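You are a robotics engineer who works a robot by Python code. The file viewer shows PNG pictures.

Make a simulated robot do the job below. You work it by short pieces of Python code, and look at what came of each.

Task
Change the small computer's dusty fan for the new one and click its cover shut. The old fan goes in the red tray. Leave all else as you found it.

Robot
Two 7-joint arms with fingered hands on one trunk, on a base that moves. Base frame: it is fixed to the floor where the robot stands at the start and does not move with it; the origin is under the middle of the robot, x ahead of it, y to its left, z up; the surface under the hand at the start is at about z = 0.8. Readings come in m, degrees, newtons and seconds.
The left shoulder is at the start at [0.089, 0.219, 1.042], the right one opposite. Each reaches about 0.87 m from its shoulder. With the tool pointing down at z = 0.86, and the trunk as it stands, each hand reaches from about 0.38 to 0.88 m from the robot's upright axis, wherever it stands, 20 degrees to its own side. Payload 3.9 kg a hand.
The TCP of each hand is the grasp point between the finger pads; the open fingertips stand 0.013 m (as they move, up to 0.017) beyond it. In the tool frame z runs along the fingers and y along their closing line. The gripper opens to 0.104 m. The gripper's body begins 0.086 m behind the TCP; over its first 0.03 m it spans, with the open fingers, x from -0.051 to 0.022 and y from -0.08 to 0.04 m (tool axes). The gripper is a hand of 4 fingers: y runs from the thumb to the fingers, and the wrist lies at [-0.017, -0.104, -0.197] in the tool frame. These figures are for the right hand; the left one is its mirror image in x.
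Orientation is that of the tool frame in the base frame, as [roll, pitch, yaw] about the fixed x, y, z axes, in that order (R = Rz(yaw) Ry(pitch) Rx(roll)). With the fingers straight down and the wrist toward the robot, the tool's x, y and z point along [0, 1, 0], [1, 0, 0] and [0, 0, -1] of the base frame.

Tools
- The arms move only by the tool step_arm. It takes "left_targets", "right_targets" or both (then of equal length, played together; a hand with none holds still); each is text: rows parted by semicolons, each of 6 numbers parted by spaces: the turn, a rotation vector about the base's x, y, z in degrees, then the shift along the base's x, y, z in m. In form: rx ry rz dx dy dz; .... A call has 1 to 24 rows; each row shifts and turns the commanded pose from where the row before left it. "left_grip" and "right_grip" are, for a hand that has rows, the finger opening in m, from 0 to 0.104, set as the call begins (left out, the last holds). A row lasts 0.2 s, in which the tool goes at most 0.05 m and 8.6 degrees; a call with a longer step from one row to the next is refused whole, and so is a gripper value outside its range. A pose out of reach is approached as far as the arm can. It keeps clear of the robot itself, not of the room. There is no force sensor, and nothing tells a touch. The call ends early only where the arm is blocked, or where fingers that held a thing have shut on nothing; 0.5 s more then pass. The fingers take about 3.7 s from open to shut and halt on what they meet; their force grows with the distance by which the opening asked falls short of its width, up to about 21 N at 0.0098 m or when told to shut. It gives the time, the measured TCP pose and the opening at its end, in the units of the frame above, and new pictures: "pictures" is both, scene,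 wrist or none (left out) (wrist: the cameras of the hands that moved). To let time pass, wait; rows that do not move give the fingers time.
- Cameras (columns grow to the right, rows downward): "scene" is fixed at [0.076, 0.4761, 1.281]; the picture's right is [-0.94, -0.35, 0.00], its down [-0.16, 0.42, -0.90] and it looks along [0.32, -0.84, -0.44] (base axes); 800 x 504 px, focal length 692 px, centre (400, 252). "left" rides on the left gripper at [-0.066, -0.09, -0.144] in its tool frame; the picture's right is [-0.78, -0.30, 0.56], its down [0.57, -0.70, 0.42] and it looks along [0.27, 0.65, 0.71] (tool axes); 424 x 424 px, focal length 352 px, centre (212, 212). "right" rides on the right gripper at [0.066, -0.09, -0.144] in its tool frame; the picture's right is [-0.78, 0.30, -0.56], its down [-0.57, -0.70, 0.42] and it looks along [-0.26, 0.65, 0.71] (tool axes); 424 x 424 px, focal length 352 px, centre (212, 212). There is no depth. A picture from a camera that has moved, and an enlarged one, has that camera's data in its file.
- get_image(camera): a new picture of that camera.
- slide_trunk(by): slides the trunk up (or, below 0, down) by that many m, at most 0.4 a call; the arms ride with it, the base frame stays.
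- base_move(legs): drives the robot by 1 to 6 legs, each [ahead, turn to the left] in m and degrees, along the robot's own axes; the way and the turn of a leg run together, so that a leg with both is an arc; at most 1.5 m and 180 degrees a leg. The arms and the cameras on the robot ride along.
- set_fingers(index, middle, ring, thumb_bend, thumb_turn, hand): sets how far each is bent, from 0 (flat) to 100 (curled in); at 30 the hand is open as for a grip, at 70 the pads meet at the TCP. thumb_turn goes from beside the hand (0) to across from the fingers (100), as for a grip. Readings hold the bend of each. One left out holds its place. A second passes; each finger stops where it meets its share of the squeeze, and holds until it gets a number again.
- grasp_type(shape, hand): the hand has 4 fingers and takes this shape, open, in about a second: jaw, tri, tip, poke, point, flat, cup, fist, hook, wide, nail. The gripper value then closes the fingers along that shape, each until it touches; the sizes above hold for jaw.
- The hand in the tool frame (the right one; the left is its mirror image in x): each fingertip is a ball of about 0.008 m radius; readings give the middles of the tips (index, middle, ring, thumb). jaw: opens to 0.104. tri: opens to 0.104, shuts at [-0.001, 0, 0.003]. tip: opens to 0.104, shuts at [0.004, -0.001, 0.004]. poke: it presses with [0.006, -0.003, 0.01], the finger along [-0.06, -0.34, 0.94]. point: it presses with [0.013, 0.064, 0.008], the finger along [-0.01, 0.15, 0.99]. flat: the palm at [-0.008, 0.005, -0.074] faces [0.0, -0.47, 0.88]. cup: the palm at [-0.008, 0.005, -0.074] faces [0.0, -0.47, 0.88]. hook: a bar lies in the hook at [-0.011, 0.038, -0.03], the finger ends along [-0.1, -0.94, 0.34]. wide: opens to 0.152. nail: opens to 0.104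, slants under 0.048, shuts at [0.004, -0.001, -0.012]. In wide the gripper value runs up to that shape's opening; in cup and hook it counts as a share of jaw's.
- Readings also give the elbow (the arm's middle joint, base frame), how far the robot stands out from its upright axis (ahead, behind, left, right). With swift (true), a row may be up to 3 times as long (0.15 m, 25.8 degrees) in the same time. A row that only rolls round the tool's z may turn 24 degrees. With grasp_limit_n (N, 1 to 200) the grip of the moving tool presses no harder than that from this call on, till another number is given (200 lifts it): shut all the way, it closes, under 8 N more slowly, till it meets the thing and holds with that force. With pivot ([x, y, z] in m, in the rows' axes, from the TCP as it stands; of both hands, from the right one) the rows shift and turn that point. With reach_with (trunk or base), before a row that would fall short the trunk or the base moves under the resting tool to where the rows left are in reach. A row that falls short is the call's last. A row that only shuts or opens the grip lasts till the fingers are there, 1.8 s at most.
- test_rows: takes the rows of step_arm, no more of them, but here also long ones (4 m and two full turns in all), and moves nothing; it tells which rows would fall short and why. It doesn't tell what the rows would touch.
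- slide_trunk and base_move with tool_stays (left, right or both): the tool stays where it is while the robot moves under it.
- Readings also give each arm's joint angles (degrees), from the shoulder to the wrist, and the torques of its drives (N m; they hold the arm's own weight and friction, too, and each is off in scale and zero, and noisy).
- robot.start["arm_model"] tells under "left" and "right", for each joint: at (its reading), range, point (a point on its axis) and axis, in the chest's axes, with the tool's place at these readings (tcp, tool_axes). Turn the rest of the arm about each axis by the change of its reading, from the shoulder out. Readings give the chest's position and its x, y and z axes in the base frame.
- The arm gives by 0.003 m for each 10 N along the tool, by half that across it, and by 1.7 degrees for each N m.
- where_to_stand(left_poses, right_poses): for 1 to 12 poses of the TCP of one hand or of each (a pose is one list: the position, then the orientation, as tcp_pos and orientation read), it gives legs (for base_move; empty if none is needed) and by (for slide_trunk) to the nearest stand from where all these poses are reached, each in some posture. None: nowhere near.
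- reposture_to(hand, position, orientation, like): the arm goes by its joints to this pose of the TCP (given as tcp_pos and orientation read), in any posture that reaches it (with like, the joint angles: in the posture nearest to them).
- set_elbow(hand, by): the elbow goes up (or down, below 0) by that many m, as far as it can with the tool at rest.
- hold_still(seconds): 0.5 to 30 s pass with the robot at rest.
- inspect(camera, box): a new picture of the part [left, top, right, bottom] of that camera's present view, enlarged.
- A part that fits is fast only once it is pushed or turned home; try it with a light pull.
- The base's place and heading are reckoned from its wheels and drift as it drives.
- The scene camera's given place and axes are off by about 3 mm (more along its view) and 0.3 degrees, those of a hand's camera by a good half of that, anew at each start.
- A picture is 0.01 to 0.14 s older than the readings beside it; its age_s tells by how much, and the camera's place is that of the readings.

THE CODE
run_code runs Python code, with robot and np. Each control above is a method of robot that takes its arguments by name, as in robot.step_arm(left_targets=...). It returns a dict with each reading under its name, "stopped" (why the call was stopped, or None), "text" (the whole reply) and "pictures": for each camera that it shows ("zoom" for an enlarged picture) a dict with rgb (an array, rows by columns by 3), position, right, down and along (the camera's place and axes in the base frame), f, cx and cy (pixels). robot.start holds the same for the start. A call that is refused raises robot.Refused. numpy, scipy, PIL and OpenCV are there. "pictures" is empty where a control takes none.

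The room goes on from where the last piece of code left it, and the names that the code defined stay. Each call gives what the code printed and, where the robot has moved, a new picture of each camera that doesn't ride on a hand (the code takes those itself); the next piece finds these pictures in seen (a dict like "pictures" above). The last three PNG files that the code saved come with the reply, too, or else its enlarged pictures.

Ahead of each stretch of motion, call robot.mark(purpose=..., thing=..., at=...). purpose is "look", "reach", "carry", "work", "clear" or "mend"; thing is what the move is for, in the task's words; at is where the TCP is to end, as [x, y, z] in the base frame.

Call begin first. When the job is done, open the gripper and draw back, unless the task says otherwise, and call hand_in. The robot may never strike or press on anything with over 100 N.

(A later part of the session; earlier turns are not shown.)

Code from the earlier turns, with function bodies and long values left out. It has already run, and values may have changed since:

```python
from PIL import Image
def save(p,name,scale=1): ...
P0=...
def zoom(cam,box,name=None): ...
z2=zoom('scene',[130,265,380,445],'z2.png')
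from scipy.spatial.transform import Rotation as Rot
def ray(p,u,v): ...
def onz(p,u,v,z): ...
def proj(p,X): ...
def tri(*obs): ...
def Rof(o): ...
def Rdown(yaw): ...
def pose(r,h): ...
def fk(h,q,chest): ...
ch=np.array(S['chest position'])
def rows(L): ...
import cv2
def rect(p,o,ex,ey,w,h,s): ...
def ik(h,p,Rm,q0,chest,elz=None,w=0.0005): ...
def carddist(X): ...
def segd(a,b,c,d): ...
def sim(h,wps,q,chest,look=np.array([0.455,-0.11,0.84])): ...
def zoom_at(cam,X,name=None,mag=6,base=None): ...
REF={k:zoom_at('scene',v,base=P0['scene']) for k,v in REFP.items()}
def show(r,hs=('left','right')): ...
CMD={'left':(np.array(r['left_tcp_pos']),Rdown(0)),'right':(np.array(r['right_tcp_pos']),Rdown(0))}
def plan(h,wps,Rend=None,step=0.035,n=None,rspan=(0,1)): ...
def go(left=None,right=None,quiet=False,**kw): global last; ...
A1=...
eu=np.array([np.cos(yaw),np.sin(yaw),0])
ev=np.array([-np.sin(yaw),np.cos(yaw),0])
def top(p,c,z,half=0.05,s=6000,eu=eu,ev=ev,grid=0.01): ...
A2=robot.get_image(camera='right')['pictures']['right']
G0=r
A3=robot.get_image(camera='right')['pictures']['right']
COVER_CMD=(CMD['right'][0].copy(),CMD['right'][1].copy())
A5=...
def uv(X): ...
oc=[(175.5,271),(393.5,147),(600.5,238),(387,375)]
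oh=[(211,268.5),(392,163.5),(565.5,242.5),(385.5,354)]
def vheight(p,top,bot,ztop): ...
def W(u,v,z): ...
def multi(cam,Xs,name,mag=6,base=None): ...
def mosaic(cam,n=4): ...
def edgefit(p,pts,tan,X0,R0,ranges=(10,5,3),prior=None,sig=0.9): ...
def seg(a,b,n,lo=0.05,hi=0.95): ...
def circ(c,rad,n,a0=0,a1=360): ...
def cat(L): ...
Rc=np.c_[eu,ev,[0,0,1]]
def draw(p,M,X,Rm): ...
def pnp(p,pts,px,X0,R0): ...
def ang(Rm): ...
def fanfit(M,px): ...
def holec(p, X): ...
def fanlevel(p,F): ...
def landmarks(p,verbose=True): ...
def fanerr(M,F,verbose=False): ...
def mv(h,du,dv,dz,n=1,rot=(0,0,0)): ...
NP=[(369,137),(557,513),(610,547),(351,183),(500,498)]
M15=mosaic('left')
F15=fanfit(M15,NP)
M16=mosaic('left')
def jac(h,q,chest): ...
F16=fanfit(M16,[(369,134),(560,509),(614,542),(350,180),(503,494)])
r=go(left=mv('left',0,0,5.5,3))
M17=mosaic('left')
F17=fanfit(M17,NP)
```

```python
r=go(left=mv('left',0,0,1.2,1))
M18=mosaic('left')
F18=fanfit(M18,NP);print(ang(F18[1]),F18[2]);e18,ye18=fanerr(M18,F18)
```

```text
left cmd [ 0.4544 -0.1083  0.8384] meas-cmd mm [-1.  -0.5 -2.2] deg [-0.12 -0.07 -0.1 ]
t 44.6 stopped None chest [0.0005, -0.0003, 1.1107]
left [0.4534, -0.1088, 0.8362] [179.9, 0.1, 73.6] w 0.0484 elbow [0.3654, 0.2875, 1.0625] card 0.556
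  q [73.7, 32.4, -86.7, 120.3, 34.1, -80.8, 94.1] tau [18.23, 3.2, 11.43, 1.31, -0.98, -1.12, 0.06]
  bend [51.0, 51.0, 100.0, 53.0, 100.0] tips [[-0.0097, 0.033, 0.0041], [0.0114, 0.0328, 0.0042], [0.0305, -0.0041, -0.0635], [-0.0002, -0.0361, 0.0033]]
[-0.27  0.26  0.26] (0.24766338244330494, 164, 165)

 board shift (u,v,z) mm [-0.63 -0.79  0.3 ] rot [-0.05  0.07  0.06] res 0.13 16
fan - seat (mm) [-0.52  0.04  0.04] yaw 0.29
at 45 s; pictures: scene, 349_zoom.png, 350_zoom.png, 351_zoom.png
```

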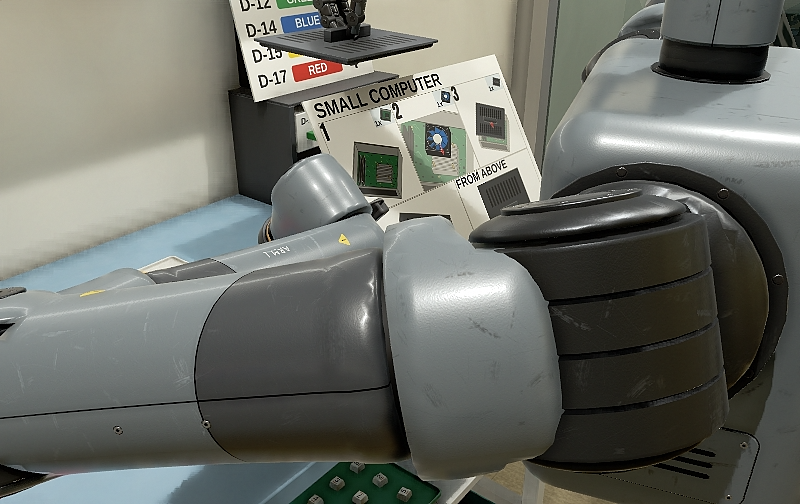

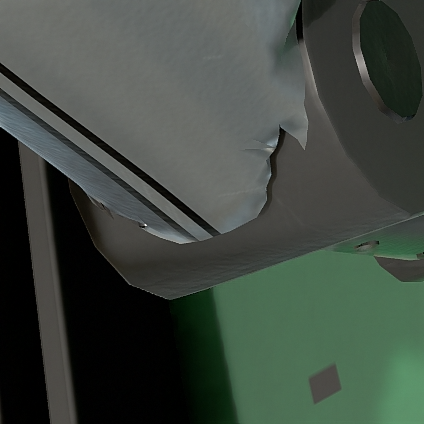

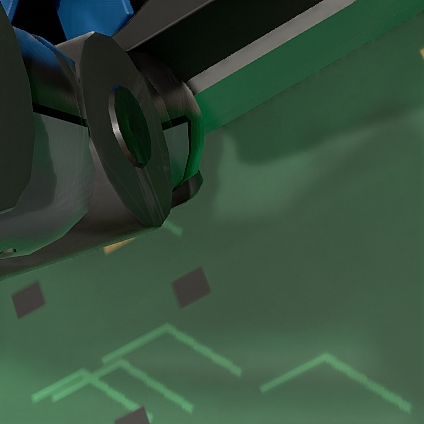

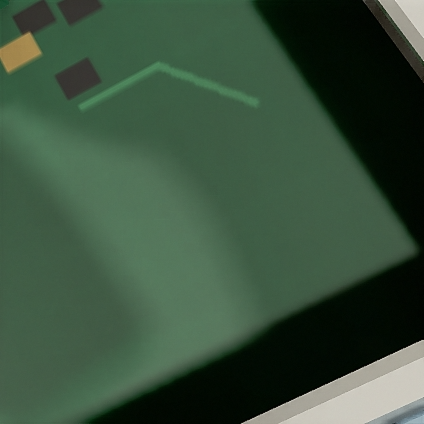

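```python
robot.mark(purpose='clear',thing='new fan',at=[0.51,0.28,0.95])
r=go(left=[[0]*6],left_grip=0.075,quiet=True);print(r['left_gripper_width'])
p0=CMD['left'][0]
Ll=plan('left',[p0+[0,0.001,0.04],p0+[0.012,0.06,0.09],[0.51,0.28,0.95]],None,step=0.04)
t=robot.test_rows(left_targets=rows(Ll))['text'];print(len(Ll),t[:100])
if t.startswith('every') and r['left_gripper_width']>0.07:
    r=go(left=Ll)
    B19=robot.get_image(camera='left')['pictures']['left'];save(B19,'l.png',2)
    zf2=zoom_at('scene',[0.455,-0.11,0.84],'a.png')
    im=(255*(zf2['rgb']/255.)**0.6).astype(np.uint8)
    for a in oc+oh+[(390,443)]: cv2.circle(im,(int(a[0]),int(a[1])),2,(255,0,0),-1)
    Image.fromarray(im).save('a.png')
```

```text
left cmd [ 0.4544 -0.1083  0.8384] meas-cmd mm [2.3 1.2 0.4] deg [ 0.  -0.   0.1]
0.0768
16 every row is in reach
left fingertips at the last pose, as now bent (base frame): [[0.551, 0.257, 0.
left cmd [0.51 0.28 0.95] meas-cmd mm [-0.9  0.6 -0.6] deg [-0.12 -0.07  0.1 ]
t 49.8 stopped None chest [0.0004, 0.0004, 1.1104]
left [0.5091, 0.2806, 0.9494] [179.9, 0.1, 73.8] w 0.0761 elbow [0.109, 0.4948, 1.2088] card 0.853
  q [59.2, 108.8, -63.3, 137.2, 75.9, -43.1, 40.6] tau [11.63, 4.6, 10.46, -1.79, -0.8, 0.68, 0.28]
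  bend [41.0, 41.0, 95.0, 41.0, 99.0] tips [[-0.0117, 0.045, 0.0045], [0.0118, 0.0441, 0.0038], [0.0296, -0.008, -0.0536], [-0.0003, -0.046, 0.003]]
at 50 s; pictures: scene, l.png, a.png
```

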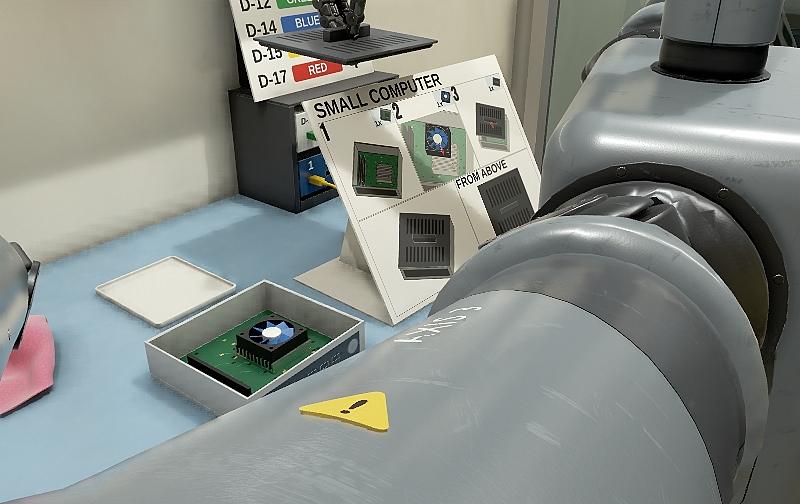

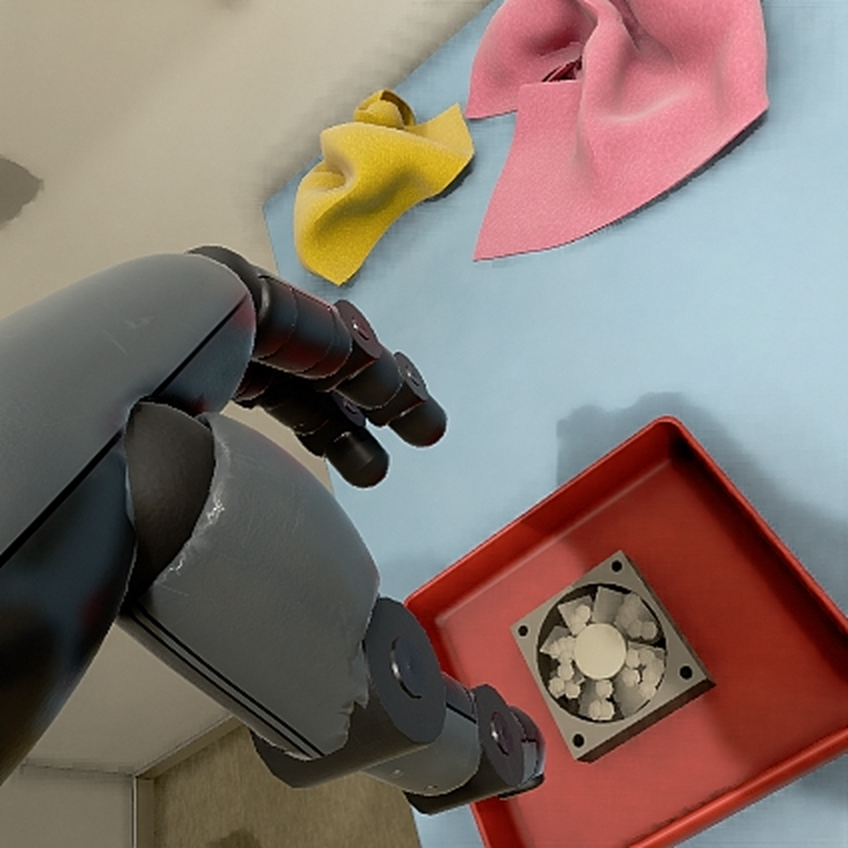

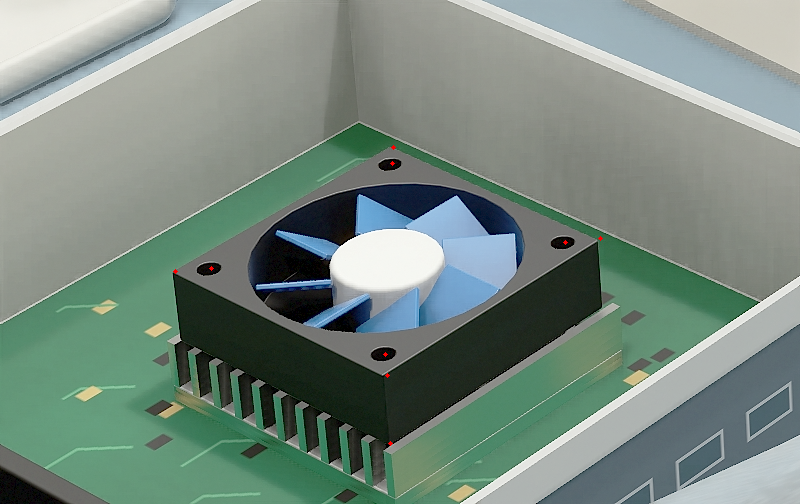

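```python
N1=mosaic('right');N1r=r
cc=W(-0.0013,-0.001,0.854)
ims=[top(p,cc,0.854,half=0.1,s=3000) for p in (A3,A1,z2,REF['H'])]
Image.fromarray(np.vstack([np.hstack(ims[:2]),np.hstack(ims[2:])])).save('a.png')
save(N1,'r.png',0.5)
show(r,['right'])
```

```text
t 49.8 stopped None chest [0.0004, 0.0004, 1.1104]
right [0.4861, -0.3993, 1.1358] [179.9, 0.1, 73.7] w 0.0059 elbow [0.0532, -0.4841, 1.2447] card 0.383
  q [67.0, 121.3, -44.5, 126.0, 96.7, -71.4, 48.7] tau [8.33, 6.12, 8.84, -4.95, -1.42, 0.52, -0.02]
  bend [69.0, 68.0, 68.0, 68.0, 100.0] tips [[0.008, 0.0098, 0.0033], [-0.012, 0.0103, 0.0033], [-0.0305, 0.0103, 0.0013], [0.0001, -0.0137, 0.0036]]
at 50 s; pictures: a.png, r.png
```

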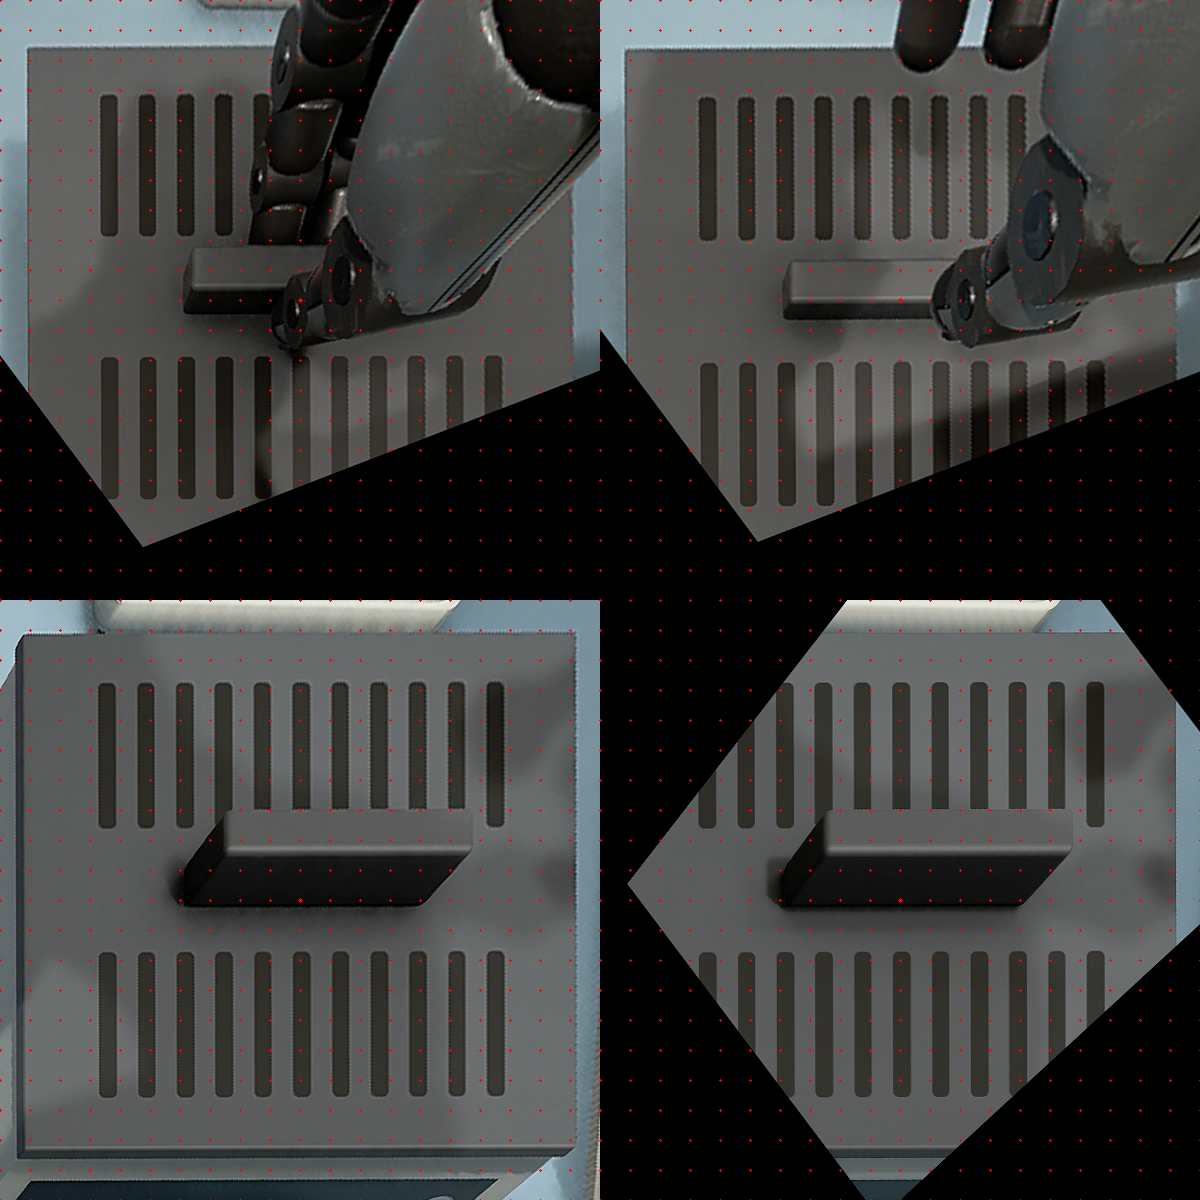

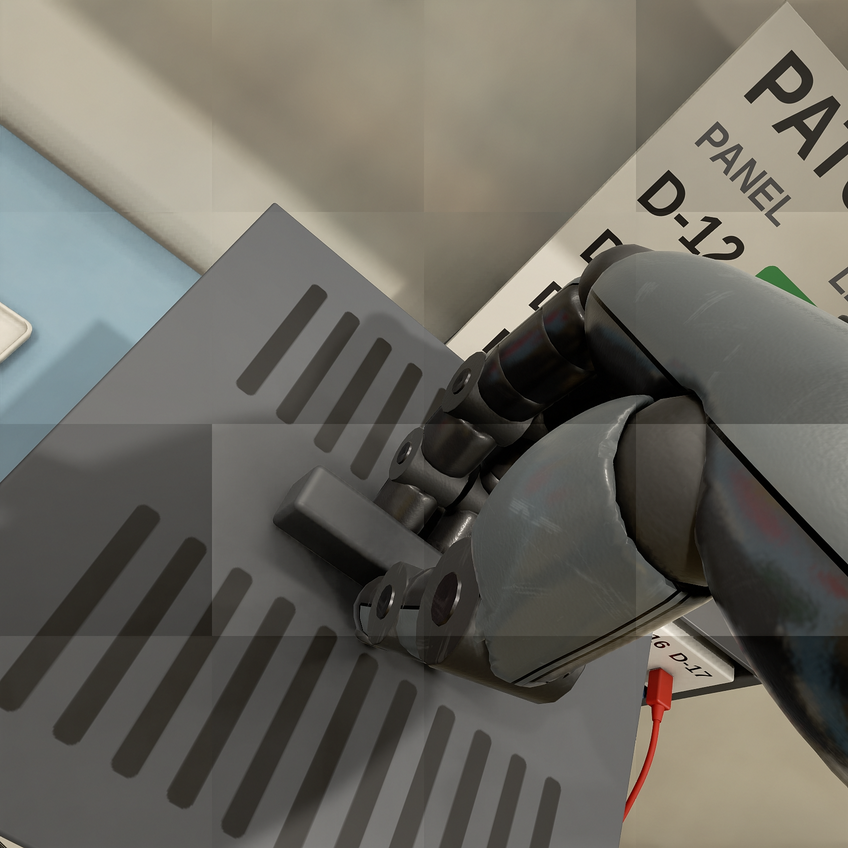

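```python
pt_,sw,u0,u1,hu,hv=0.01287,0.0029,0.0204,0.0681,0.0852,0.0913
def slot(i,sg,lo=0.06,hi=0.94,ends=(True,True),n=6):
    v=(5-i)*pt_;L=[seg([sg*u0,v+s*sw,0],[sg*u1,v+s*sw,0],n,lo,hi) for s in (-1,1)]
    for u,e in zip((u0,u1),ends):
        if e: L.append(seg([sg*u,v-sw,0],[sg*u,v+sw,0],4,0.42,0.58))
    return L
Lm=[]
for i in range(4): Lm+=slot(i,1,hi=0.94)
for i in range(1,4): Lm+=slot(i,-1)
for i in (0,4): Lm+=slot(i,-1,hi=0.8,ends=(True,False))
for i,hi in zip(range(6,11),(0.65,0.55,0.45,0.35,0.25)): Lm+=slot(i,-1,hi=hi,ends=(True,False))
COVH=cat(Lm)
def coverH(p,px,r):
    pp,Rr=pose(r,'right')
    K=[[hu,hv,0],[u1,5*pt_,0],[u0,5*pt_,0],[-u0,5*pt_,0],[-u1,2*pt_,0],[-u0,-5*pt_,0]]
    sc=p['rgb'].shape[0]/848
    X,Rm,e=pnp(p,K,np.array(px)*sc,pp+[0,0,-0.014],Rc)
    X,Rm,q=edgefit(p,*COVH,X,Rm,ranges=(6,4,3) if sc>1 else (2.5,2,2),sig=0.9 if sc>1 else 0.4)
    Xt,Rt=Rr.T@(X-pp),Rr.T@Rm
    print('cover',uv(X),ang(Rm),q,'in hand',(Xt*1000).round(2),Rot.from_matrix(Rc.T@Rdown(-16.3)@Rt).as_rotvec(degrees=True).round(2))
    return X,Rm,Xt,Rt
K3=coverH(A3,[(258,210),(307,291),(235,400),(148,517),(131,792),(560,774)],G0)
K2=coverH(A2,[(254,212),(303,294),(231,404),(144,523),(129,797),(562,777)],dict(right_tcp_pos=[0.4628,-0.0848,0.868],right_orientation=[179.8,0,74.0]))
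K5=coverH(A5,[(279,213),(323,292),(244,393),(151,501),(174,798),(555,783)],dict(right_tcp_pos=[0.4852,-0.399,1.1353],right_orientation=[179.9,0.1,73.7]))
CP=[(274,203),(320,286),(243,394),(150,506),(177,806),(553,779)]
K6=coverH(N1,CP,N1r)
Image.fromarray(draw(N1,COVH,*K6[:2])[380:,:1316]).resize((987,987)).save('a.png')
zc3=zoom_at('scene',[0.485,-0.4,1.11],'b.png',mag=3.5)
```

```text
cover [0.0001 0.0016 0.8531] [-8.43 -5.94 -3.81] (0.9128394288900038, 166, 252) in hand [-3.05  2.01 14.48] [-8.24 -5.91 -4.12]
cover [-0.0001  0.0006  0.8538] [-9.5  -5.67 -3.15] (0.7370667720653994, 179, 252) in hand [-2.69 -0.05 14.17] [-9.52 -5.45 -3.44]
cover [ 0.1099 -0.2994  1.12  ] [-0.93 -0.72 -3.81] (0.04533285231733819, 252, 252) in hand [-7.41  0.37 15.34] [-0.84 -0.62 -3.81]
cover [ 0.1097 -0.2992  1.1201] [ 0.32 -2.08 -2.33] (0.47071041882197096, 252, 252) in hand [-7.11 -0.83 15.67] [ 0.41 -1.98 -2.33]
at 50 s; pictures: a.png, b.png
```

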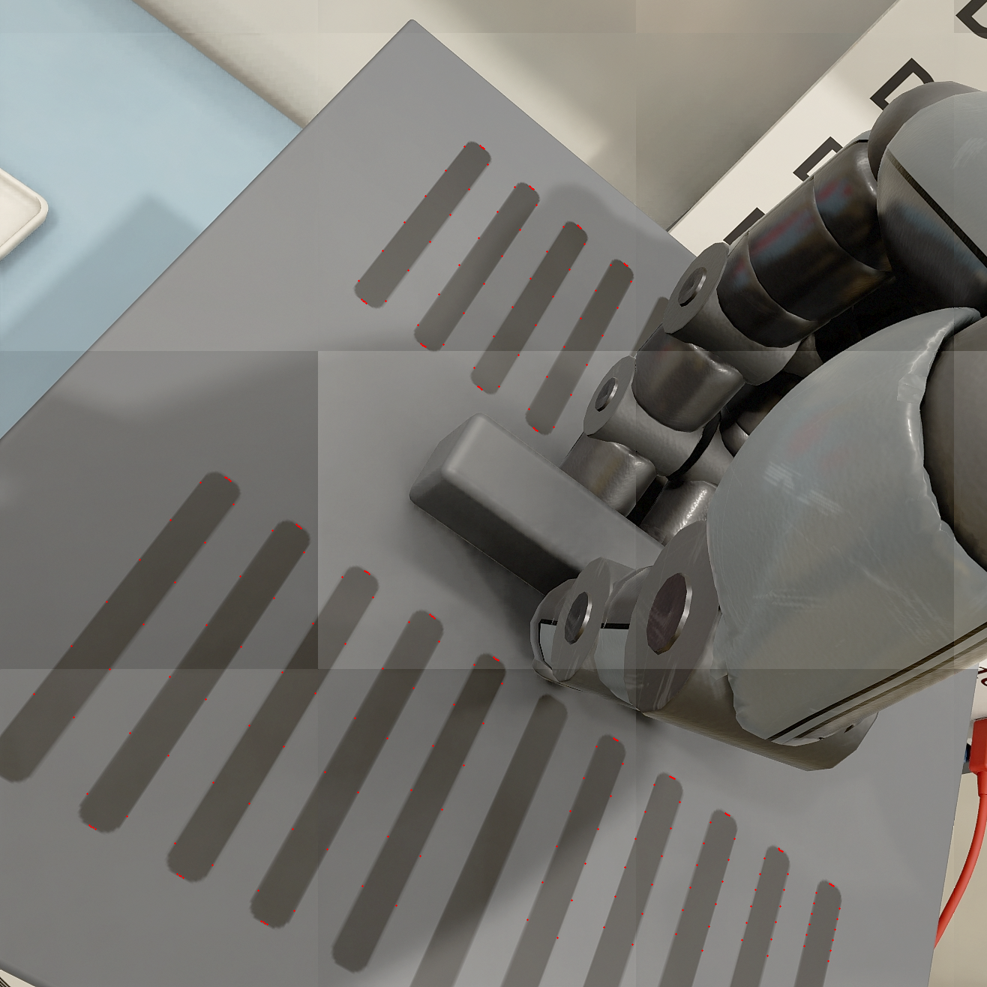

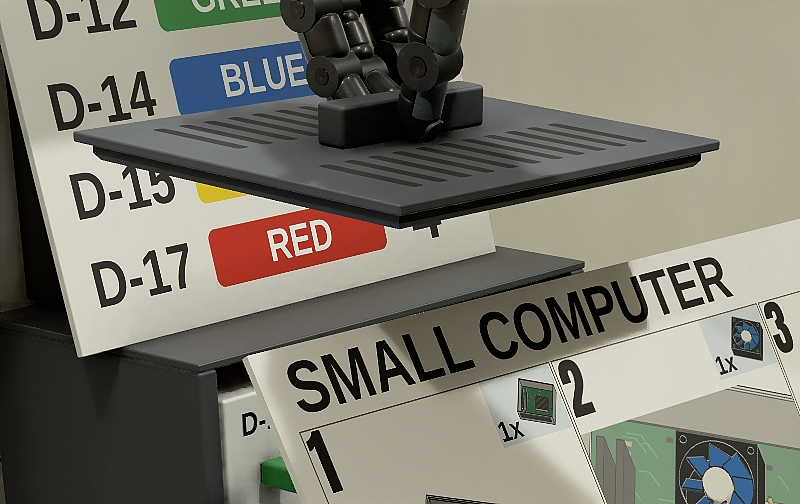

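```python
K3=coverH(A3,[(258,210),(307,291),(235,400),(148,517),(188,822),(560,774)],G0)
K2=coverH(A2,[(254,212),(303,294),(231,404),(144,523),(187,826),(562,777)],dict(right_tcp_pos=[0.4628,-0.0848,0.868],right_orientation=[179.8,0,74.0]))
SEAT=(K3[0]+K2[0])/2;RSEAT=Rot.from_matrix([K3[1],K2[1]]).mean().as_matrix()
Rh=RSEAT@K6[3].T;ph=SEAT-Rh@K6[2]
print(ph,Rot.from_matrix(Rh).as_euler('xyz',degrees=True),COVER_CMD[0])
Lr=plan('right',[[0.5,-0.19,1.135],[0.49,-0.105,1.075],ph+[0.003,-0.001,0.09],ph+[0,0,0.028]],Rh,step=0.035,rspan=(0.0,0.7))
X=CMD['right'][0]+np.cumsum(np.array(Lr)[:,3:],0)
print(len(Lr),min(carddist(x+eu*a+ev*b+[0,0,-0.028]) for x in X for a in np.linspace(-.09,.09,10) for b in np.linspace(-.1,.09,10)))
print(robot.test_rows(right_targets=rows(Lr))['text'][:100])
```

```text
cover [ 0.001  -0.0017  0.8527] [-0.15  0.09  0.19] (0.0180772261820287, 252, 252) in hand [-6.36  2.8  14.9 ] [ 0.05  0.09 -0.11]
cover [-0.0008 -0.0029  0.8543] [-0.15  0.05  0.33] (0.026916504766421424, 252, 252) in hand [-6.14 -0.76 13.74] [-0.14  0.25  0.03]
[ 0.4645 -0.0835  0.8691] [-177.9389    0.5188   76.2964] [ 0.4619 -0.0845  0.8672]
20 0.03585000286574018
every row is in reach
right fingertips at the last pose, as now bent (base frame): [[0.475, -0.078,
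at 50 s; pictures: scene
```

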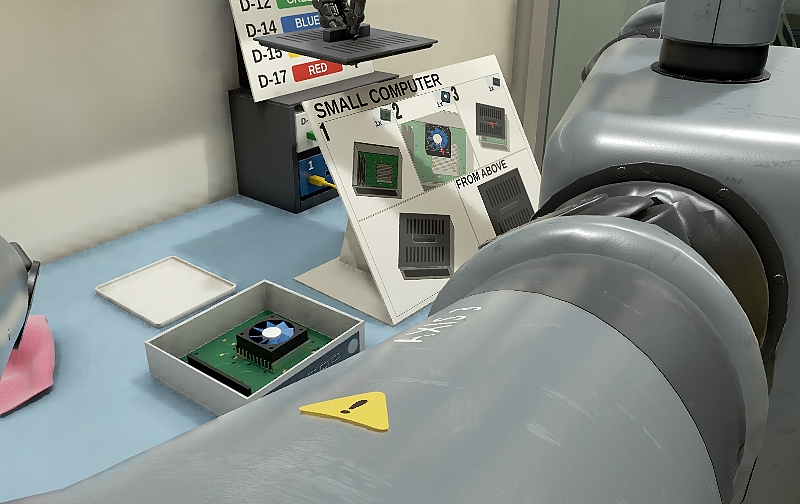

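```python
Lr=plan('right',[[0.5,-0.19,1.135],[0.49,-0.105,1.075],ph+[0.003,-0.001,0.09],ph+[0,0,0.018]],Rh,step=0.035,rspan=(0.0,0.7))
robot.mark(purpose='carry',thing='cover',at=[float(x) for x in ph])
r=go(right=Lr)
N2=mosaic('right');N2r=r;save(N2,'r.png',0.5)
K7=coverH(N2,CP,r);print('seat',uv(SEAT),ang(RSEAT))
zs7=zoom('scene',[130,265,380,445],'a.png')
```

```text
right cmd [ 0.4645 -0.0835  0.8871] meas-cmd mm [ 0.1 -0.2 -0.1] deg [-0.05  0.15 -0.1 ]
t 54.4 stopped None chest [-0.0009, 0.0007, 1.1097]
right [0.4646, -0.0837, 0.887] [-177.8, 0.6, 76.2] w 0.0059 elbow [0.2987, -0.4177, 1.0976] card 0.130
  q [65.9, 61.9, -74.7, 140.1, 43.6, -94.5, 105.7] tau [14.53, 4.74, 8.98, 1.98, -1.47, -0.25, -0.06]
  bend [69.0, 68.0, 69.0, 67.0, 100.0] tips [[0.008, 0.0098, 0.0033], [-0.012, 0.0103, 0.0033], [-0.0299, 0.0088, 0.0011], [0.0001, -0.0137, 0.0036]]
cover [ 0.0045 -0.0012  0.8746] [-0.47 -0.1   0.  ] (0.2838016097499538, 252, 252) in hand [-6.09  3.45 12.38] [ 0.17 -2.28 -2.49]
seat [ 0.0001 -0.0023  0.8535] [-0.15  0.07  0.26]
at 54 s; pictures: scene, r.png, a.png
```

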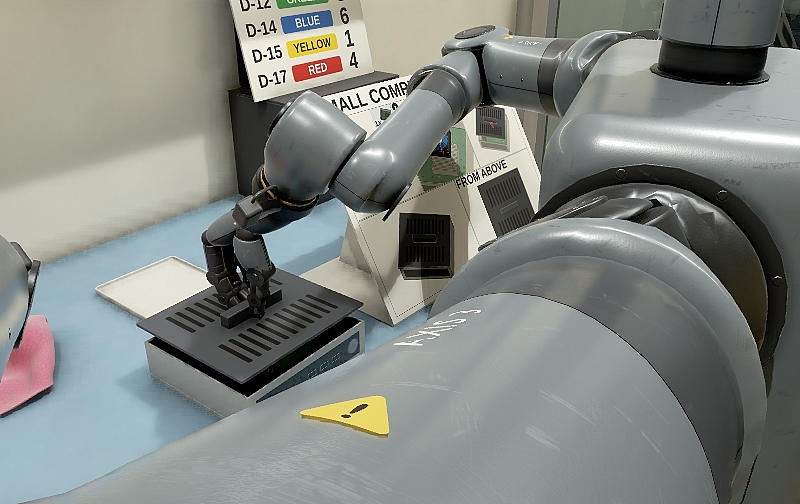

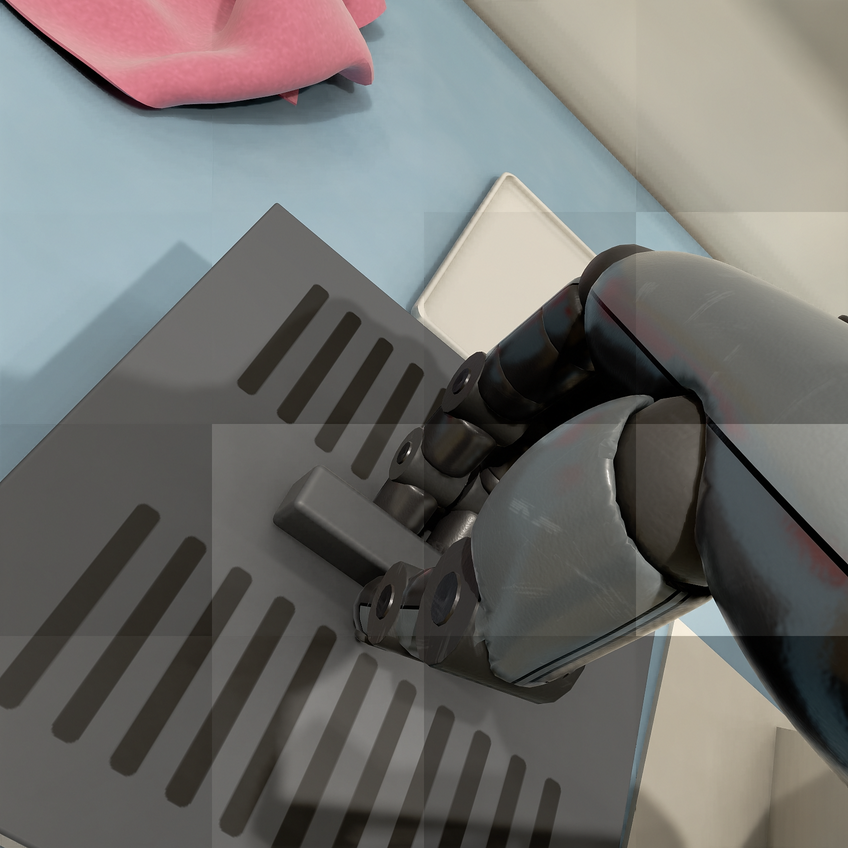

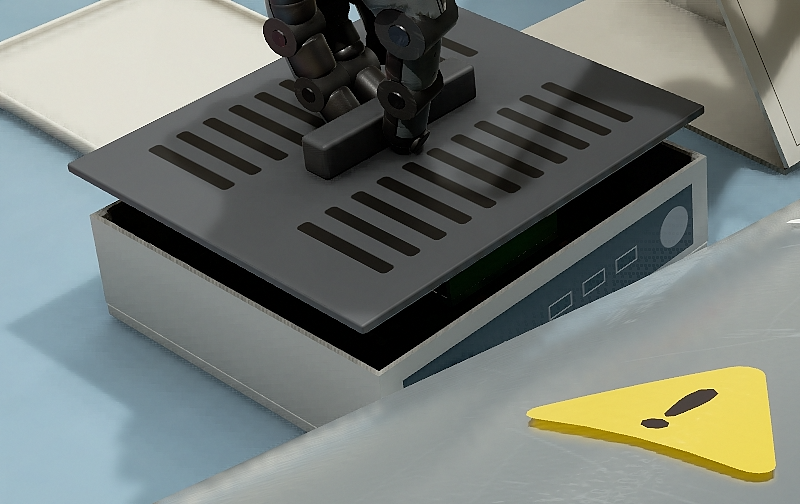

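```python
rr=robot.get_image(camera='right');print(rr['text'][:700]);print(rr.keys())
for nm,p,rd in (('A3',A3,G0),('N1',N1,N1r),('N2',N2,N2r),('now',rr['pictures']['right'],N2r)):
    pp,Rr=pose(rd,'right');print(nm,Rr.T@(p['position']-pp),Rr.T@p['along'],Rr.T@p['right'],p['f'],p['cx'],p['cy'])
for K,p in ((K3,A3),(K2,A2),(K5,A5),(K6,N1),(K7,N2)):
    print(np.array([p['right'],p['down'],p['along']])@(K[0]-p['position']))
Lm=[]
for i in range(3): Lm+=slot(i,1)
for i in range(11): Lm+=slot(i,-1)
Lm+=[seg([hu,hv,-0.0004],[hu,-hv,-0.0004],20,0.03,0.5),seg([-hu,-hv,-0.0004],[hu,-hv,-0.0004],20,0.03,0.75)]
COVS=cat(Lm)
def coverS(p,px=None,K0=None):
    if K0 is None: X,Rm,e=pnp(p,[[hu,hv,0],[-hu,hv,0],[-hu,-hv,0],[u1,5*pt_,0],[-u0,-5*pt_,0]],px,W(0,0,0.86),Rc)
    else: X,Rm=K0
    X,Rm,q=edgefit(p,*COVS,X,Rm,ranges=(4,3,2,2),sig=0.6);print('scene cover',uv(X),ang(Rm),q);return X,Rm
SS=coverS(z2,[(82,207),(379,372),(712,149),(167,190),(557,125)])
S7=coverS(zs7,[(68,165),(363,328),(704,106),(155,148),(547,84)])
```

```text
taken
dict_keys(['stopped', 'text', 'taken', 'pictures'])
A3 [ 0.0643 -0.0874 -0.1427] [-0.2636  0.6494  0.7133] [-0.7756  0.2969 -0.557 ] 352.5 212.0 212.0
N1 [ 0.0637 -0.091  -0.1418] [-0.2656  0.6488  0.7132] [-0.7761  0.2949 -0.5573] 1409.8 848.0 848.0
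N2 [ 0.0645 -0.0868 -0.1451] [-0.2637  0.6491  0.7135] [-0.7754  0.2972 -0.5571] 1409.8 848.0 848.0
now [ 0.0645 -0.0868 -0.1451] [-0.2637  0.6491  0.7135] [-0.7754  0.2972 -0.5571] 352.5 212.0 212.0
[-0.0062  0.0445  0.1896]
[-0.0065  0.0454  0.1888]
[-0.0062  0.0442  0.1897]
[-0.0062  0.0442  0.1896]
[-0.0062  0.0442  0.1896]
scene cover [-0.0022  0.0023  0.8576] [ 0.11 -0.34  0.4 ] (0.034490337058089064, 320, 320)
scene cover [0.0011 0.0027 0.8766] [-0.29 -0.36  0.02] (0.12503547265397374, 320, 320)
at 54 s; pictures: none, as the robot has not moved
```

```python
rot=Rc@np.array([0.35,0.08,0.32])
r=go(right=mv('right',-3.0,-0.4,-10.5,3,rot=rot))
zs8=zoom('scene',[130,265,380,445],'a.png')
def coverS2(p,K0):
    best=None
    for du in (-0.002,0,0.002):
        for dv in (-0.002,0,0.002):
            X,Rm,q=edgefit(p,*COVS,K0[0]+eu*du+ev*dv,K0[1],ranges=(4,3,2,2),sig=0.6)
            sc=q[0]+(q[2]-q[1])*0.01
            if best is None or sc<best[0]: best=(sc,X,Rm,q)
    _,X,Rm,q=best;print('scene cover - seat mm',((uv(X)-uv(SS[0]))*1000).round(2),(ang(Rm)-ang(SS[1])).round(2),q);return X,Rm
S8=coverS2(zs8,(SS[0]+[0,0,0.0087],SS[1]))
A8=robot.get_image(camera='right')['pictures']['right'];K8=coverH(A8,CP,r)
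ims=[zoom_at('scene',X,base=P0['scene'])['rgb'][102:402,200:600] for X in (W(0.085,0.091,0.853),W(-0.085,0.091,0.853),W(-0.085,-0.091,0.853))]
Image.fromarray((255*(np.hstack(ims)/255.)**0.6).astype(np.uint8)).save('b.png')
```

```text
right cmd [ 0.4615 -0.083   0.8766] meas-cmd mm [-0.4 -0.7 -1.1] deg [ 0.06 -0.04 -0.12]
t 55.4 stopped None chest [-0.0009, 0.0006, 1.1097]
right [0.4611, -0.0837, 0.8755] [-177.9, 0.1, 76.5] w 0.0059 elbow [0.294, -0.4186, 1.0895] card 0.129
  q [64.6, 61.6, -76.1, 140.3, 40.9, -93.7, 106.4] tau [14.23, 3.58, 8.53, 1.81, -1.71, -0.34, -0.04]
  bend [69.0, 68.0, 69.0, 67.0, 100.0] tips [[0.008, 0.0098, 0.0033], [-0.012, 0.0103, 0.0033], [-0.0299, 0.0088, 0.0011], [0.0001, -0.0137, 0.0036]]
scene cover - seat mm [0.02 1.57 8.8 ] [ 0.34 -0.14  0.03] (0.2215872445451832, 320, 320)
cover [-0.0017 -0.0011  0.8628] [ 0.04 -0.17  0.31] (0.019209819929916105, 252, 252) in hand [-4.99  0.59 12.73] [ 0.18 -2.27 -2.49]
at 55 s; pictures: scene, a.png, b.png
```

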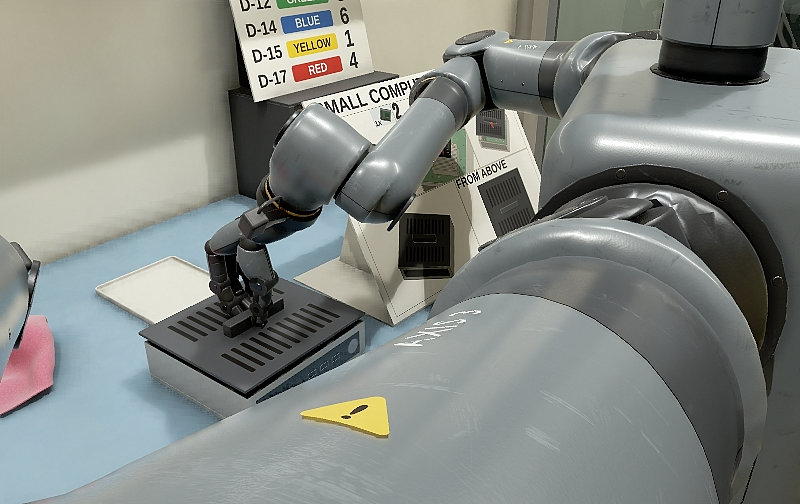

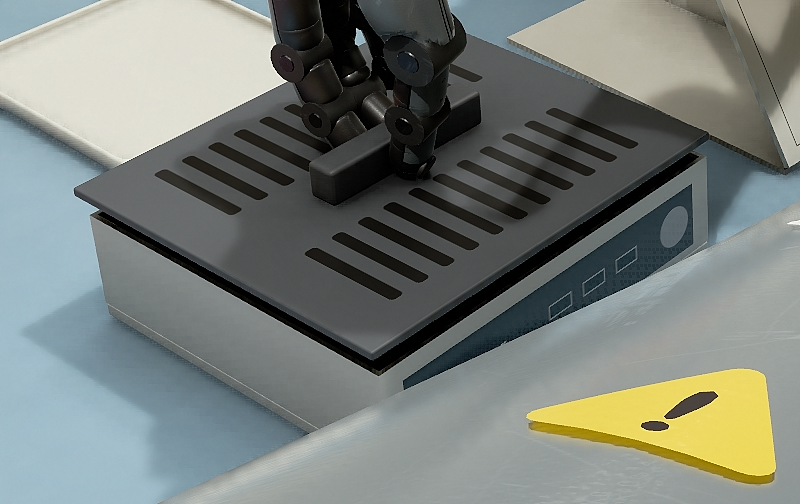

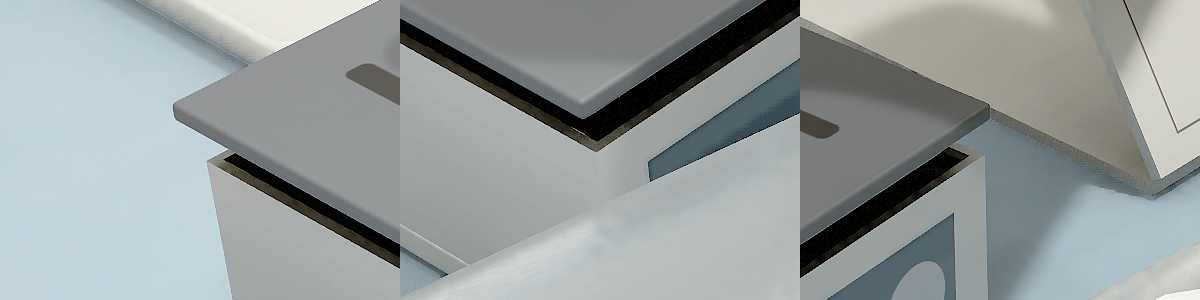

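```python
robot.mark(purpose='carry',thing='cover',at=[float(x) for x in CMD['right'][0]+[0,-0.001,-0.0085]])
r=go(right=mv('right',-0.2,-1.2,-1.0,1,rot=Rc@np.array([-0.2,0.15,0]))+mv('right',0,0,-7.0,4))
zs9=zoom('scene',[130,265,380,445],'a.png')
S9=coverS2(zs9,(SS[0]+[0,0,0.0015],SS[1]))
A9=robot.get_image(camera='right')['pictures']['right'];K9=coverH(A9,CP,r)
def corners(name):
    ims=[zoom_at('scene',X,base=P0['scene'])['rgb'][102:402,200:600] for X in (W(0.085,0.091,0.853),W(-0.085,0.091,0.853),W(-0.085,-0.091,0.853))]
    Image.fromarray((255*(np.hstack(ims)/255.)**0.6).astype(np.uint8)).save(name)
corners('b.png');print(jac('right',r['right_joint angles'],ch)[:3])
```

```text
right cmd [ 0.461  -0.0841  0.8686] meas-cmd mm [0.9 0.3 1.3] deg [-0.01  0.12 -0.12]
t 56.5 stopped None chest [-0.0008, 0.001, 1.1098]
right [0.4619, -0.0838, 0.8699] [-177.6, 0.4, 76.5] w 0.006 elbow [0.2967, -0.421, 1.0842] card 0.124
  q [64.0, 61.6, -76.6, 140.0, 40.3, -93.4, 106.2] tau [11.62, 3.33, 6.62, 2.52, -0.57, -0.24, -0.2]
  bend [69.0, 69.0, 69.0, 67.0, 100.0] tips [[0.0079, 0.0111, 0.003], [-0.012, 0.0103, 0.0033], [-0.0302, 0.0082, 0.0003], [0.0001, -0.0137, 0.0036]]
scene cover - seat mm [-0.87 -0.52  2.98] [-0.24  0.49 -0.21] (0.00906794898392536, 320, 320)
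cover [-0.0019 -0.0019  0.8562] [-0.43  0.43  0.2 ] (0.020975802494151322, 252, 252) in hand [-5.72 -0.33 13.78] [ 0.04 -1.95 -2.6 ]
[[ 0.2087  0.1828  0.2034 -0.3465 -0.1664 -0.0144  0.0216]
 [ 0.1156 -0.43    0.1267  0.2183 -0.0229  0.2203  0.0307]
 [ 0.3737  0.0397  0.3706  0.0743 -0.1473 -0.0152  0.0093]]
at 57 s; pictures: scene, a.png, b.png
```

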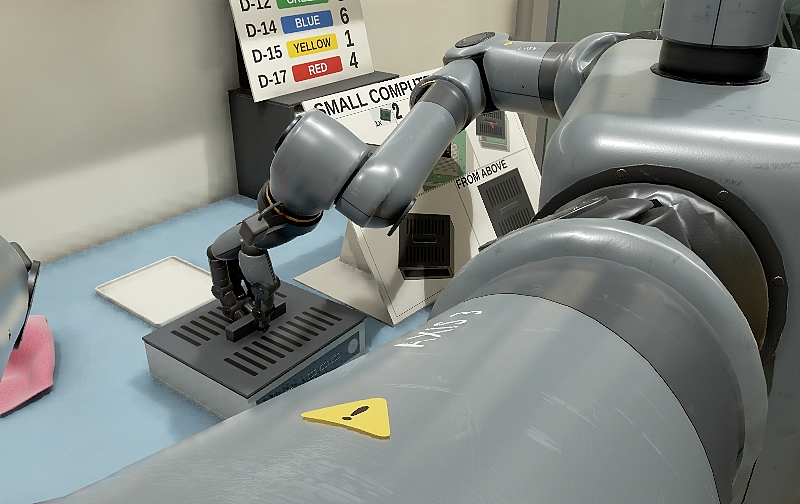

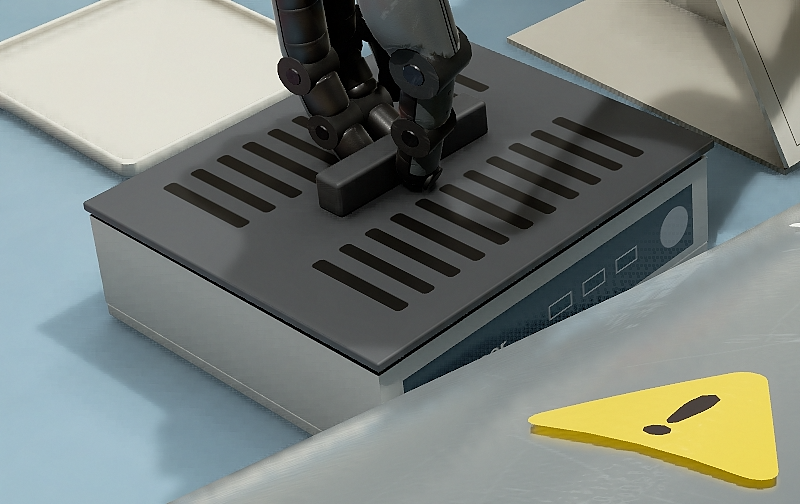

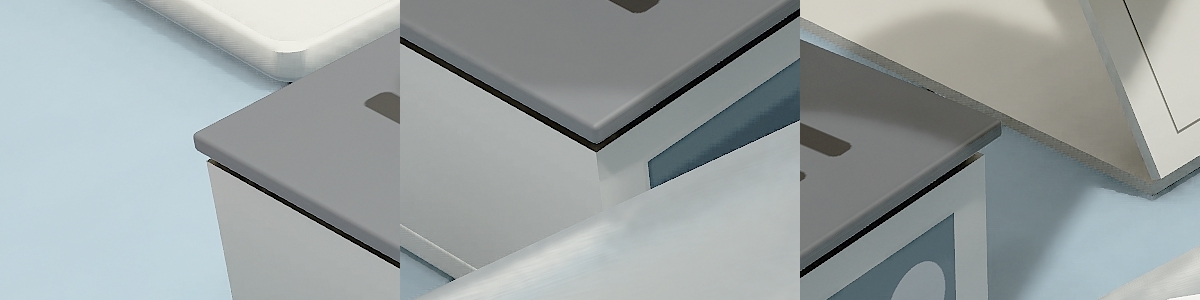

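```python
robot.mark(purpose='work',thing='cover',at=[0.4622,-0.0838,0.867])
r=go(right=mv('right',0.7,0.4,-1.0,1)+mv('right',0,0,-4.5,3))
zs10=zoom('scene',[130,265,380,445],'a.png')
S10=coverS2(zs10,(SS[0]+[0,0,0.001],SS[1]))
A10=robot.get_image(camera='right')['pictures']['right'];K10=coverH(A10,CP,r)
corners('b.png')
```

```text
right cmd [ 0.4618 -0.084   0.8631] meas-cmd mm [0.8 0.9 4.3] deg [-0.08 -0.17 -0.12]
t 57.5 stopped None chest [-0.0014, 0.0006, 1.1098]
right [0.4626, -0.0831, 0.8674] [-177.9, 0.4, 76.5] w 0.0061 elbow [0.2966, -0.4212, 1.0859] card 0.125
  q [63.7, 61.3, -77.1, 139.6, 39.2, -93.2, 106.4] tau [9.33, 2.69, 4.58, 2.72, 0.07, 0.63, -0.05]
  bend [69.0, 68.0, 69.0, 67.0, 100.0] tips [[0.0079, 0.0111, 0.003], [-0.012, 0.0103, 0.0033], [-0.0302, 0.0082, 0.0003], [0.0001, -0.0137, 0.0036]]
scene cover - seat mm [ 0.15 -0.12 -0.13] [0.   0.   0.01] (0.02317382755180955, 320, 320)
cover [-0.0007 -0.0013  0.8536] [-0.07 -0.09  0.3 ] (0.014925909356672654, 252, 252) in hand [-6.07  0.29 13.81] [ 0.38 -2.18 -2.49]
at 58 s; pictures: scene, a.png, b.png
```

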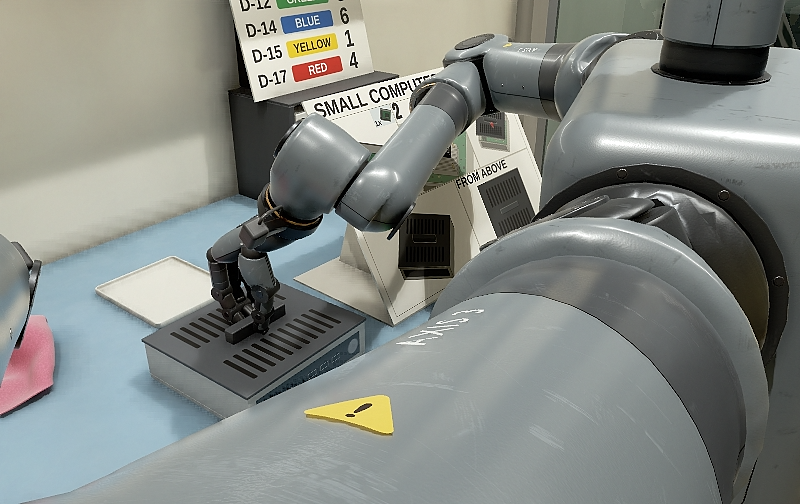

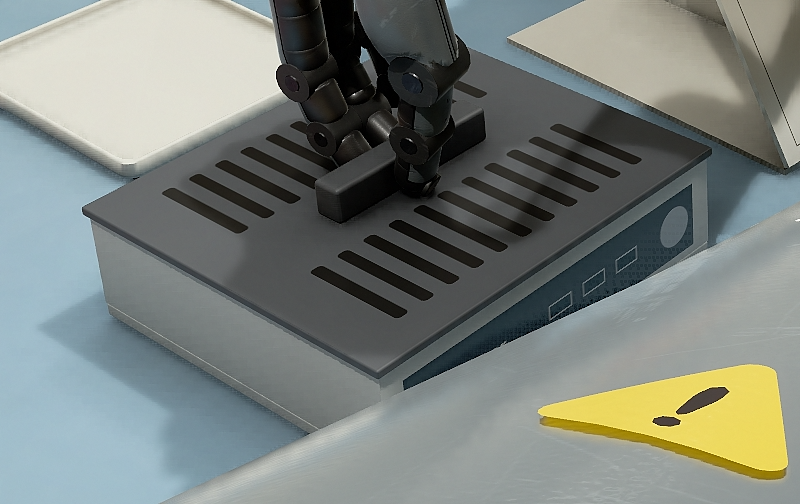

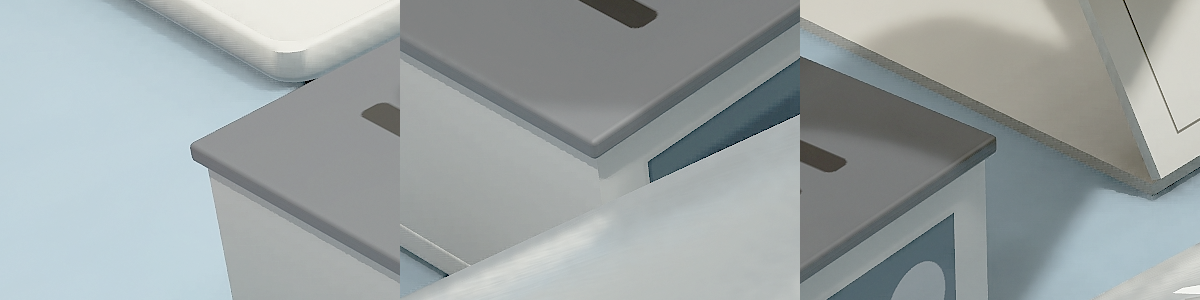

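```python
robot.mark(purpose='work',thing='cover',at=[float(x) for x in CMD['right'][0]+[0,0,0.0062]])
r=go(right=mv('right',0,0,6.2,3))
zs11=zoom('scene',[130,265,380,445],'a.png')
S11=coverS2(zs11,(SS[0]+[0,0,0.0005],SS[1]))
corners('b.png')
```

```text
right cmd [ 0.4618 -0.084   0.8693] meas-cmd mm [ 0.7  0.8 -1.5] deg [-0.01  0.12 -0.12]
t 58.2 stopped None chest [-0.0004, 0.0006, 1.1092]
right [0.4625, -0.0832, 0.8678] [-177.6, 0.4, 76.5] w 0.006 elbow [0.2937, -0.4183, 1.0856] card 0.128
  q [64.7, 61.7, -77.5, 139.9, 40.2, -92.9, 106.7] tau [13.68, 3.6, 8.55, 3.79, -0.93, 0.1, -0.08]
  bend [69.0, 68.0, 69.0, 68.0, 100.0] tips [[0.0079, 0.0111, 0.003], [-0.0115, 0.0104, 0.004], [-0.03, 0.01, 0.0007], [0.0001, -0.0137, 0.0036]]
scene cover - seat mm [ 0.17 -0.13 -0.14] [0.   0.   0.01] (0.019756470375404296, 320, 320)
at 58 s; pictures: scene, a.png, b.png
```

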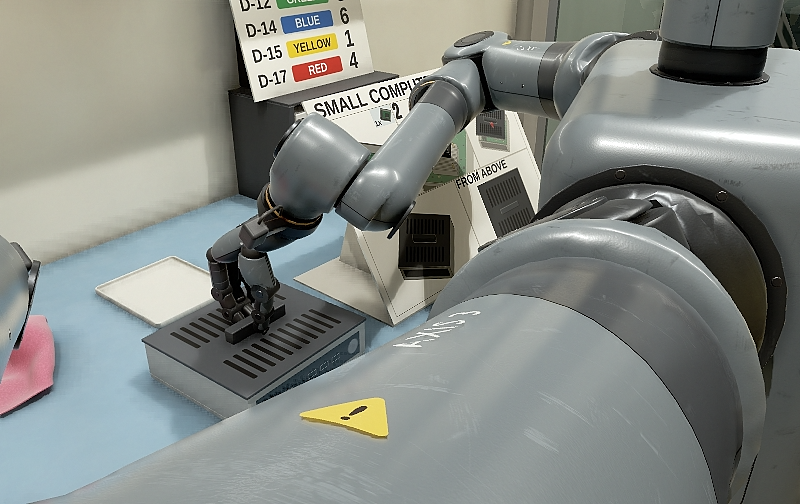

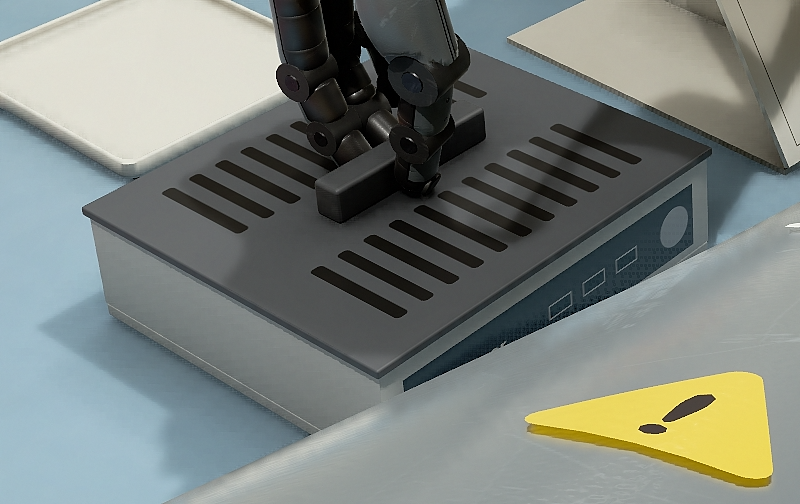

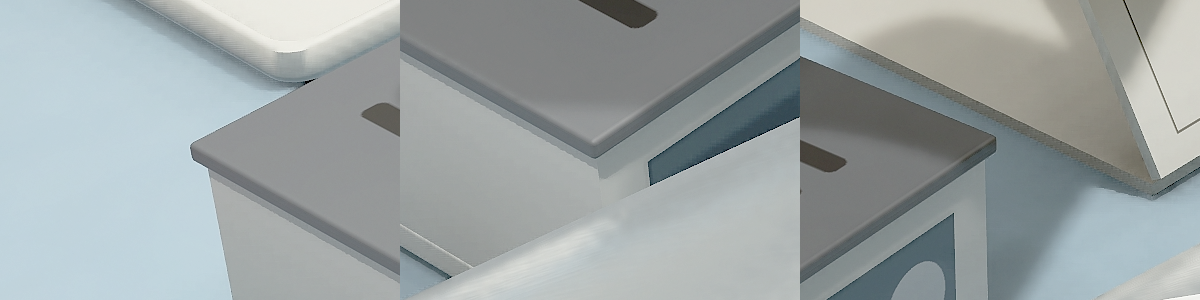

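```python
r=go(right=mv('right',0,0,1.2,1))
zs12=zoom('scene',[130,265,380,445])
S12=coverS2(zs12,(SS[0]+[0,0,0.0005],SS[1]))
corners('b.png')
```

```text
right cmd [ 0.4618 -0.084   0.8705] meas-cmd mm [-0.1 -0.3 -2.5] deg [ 0.03  0.32 -0.12]
t 58.6 stopped None chest [0.0011, -0.0002, 1.1084]
right [0.4617, -0.0843, 0.868] [-177.4, 0.4, 76.5] w 0.0059 elbow [0.2937, -0.4183, 1.0856] card 0.128
  q [64.7, 61.7, -77.4, 139.9, 40.4, -93.0, 106.7] tau [14.82, 3.86, 9.67, 4.18, -1.41, -0.12, -0.07]
  bend [69.0, 68.0, 69.0, 68.0, 100.0] tips [[0.0079, 0.0111, 0.003], [-0.0115, 0.0104, 0.004], [-0.03, 0.01, 0.0007], [0.0001, -0.0137, 0.0036]]
scene cover - seat mm [ 0.15 -0.12 -0.14] [0.   0.   0.01] (0.013798090450206198, 320, 320)
at 59 s; pictures: scene, b.png
```

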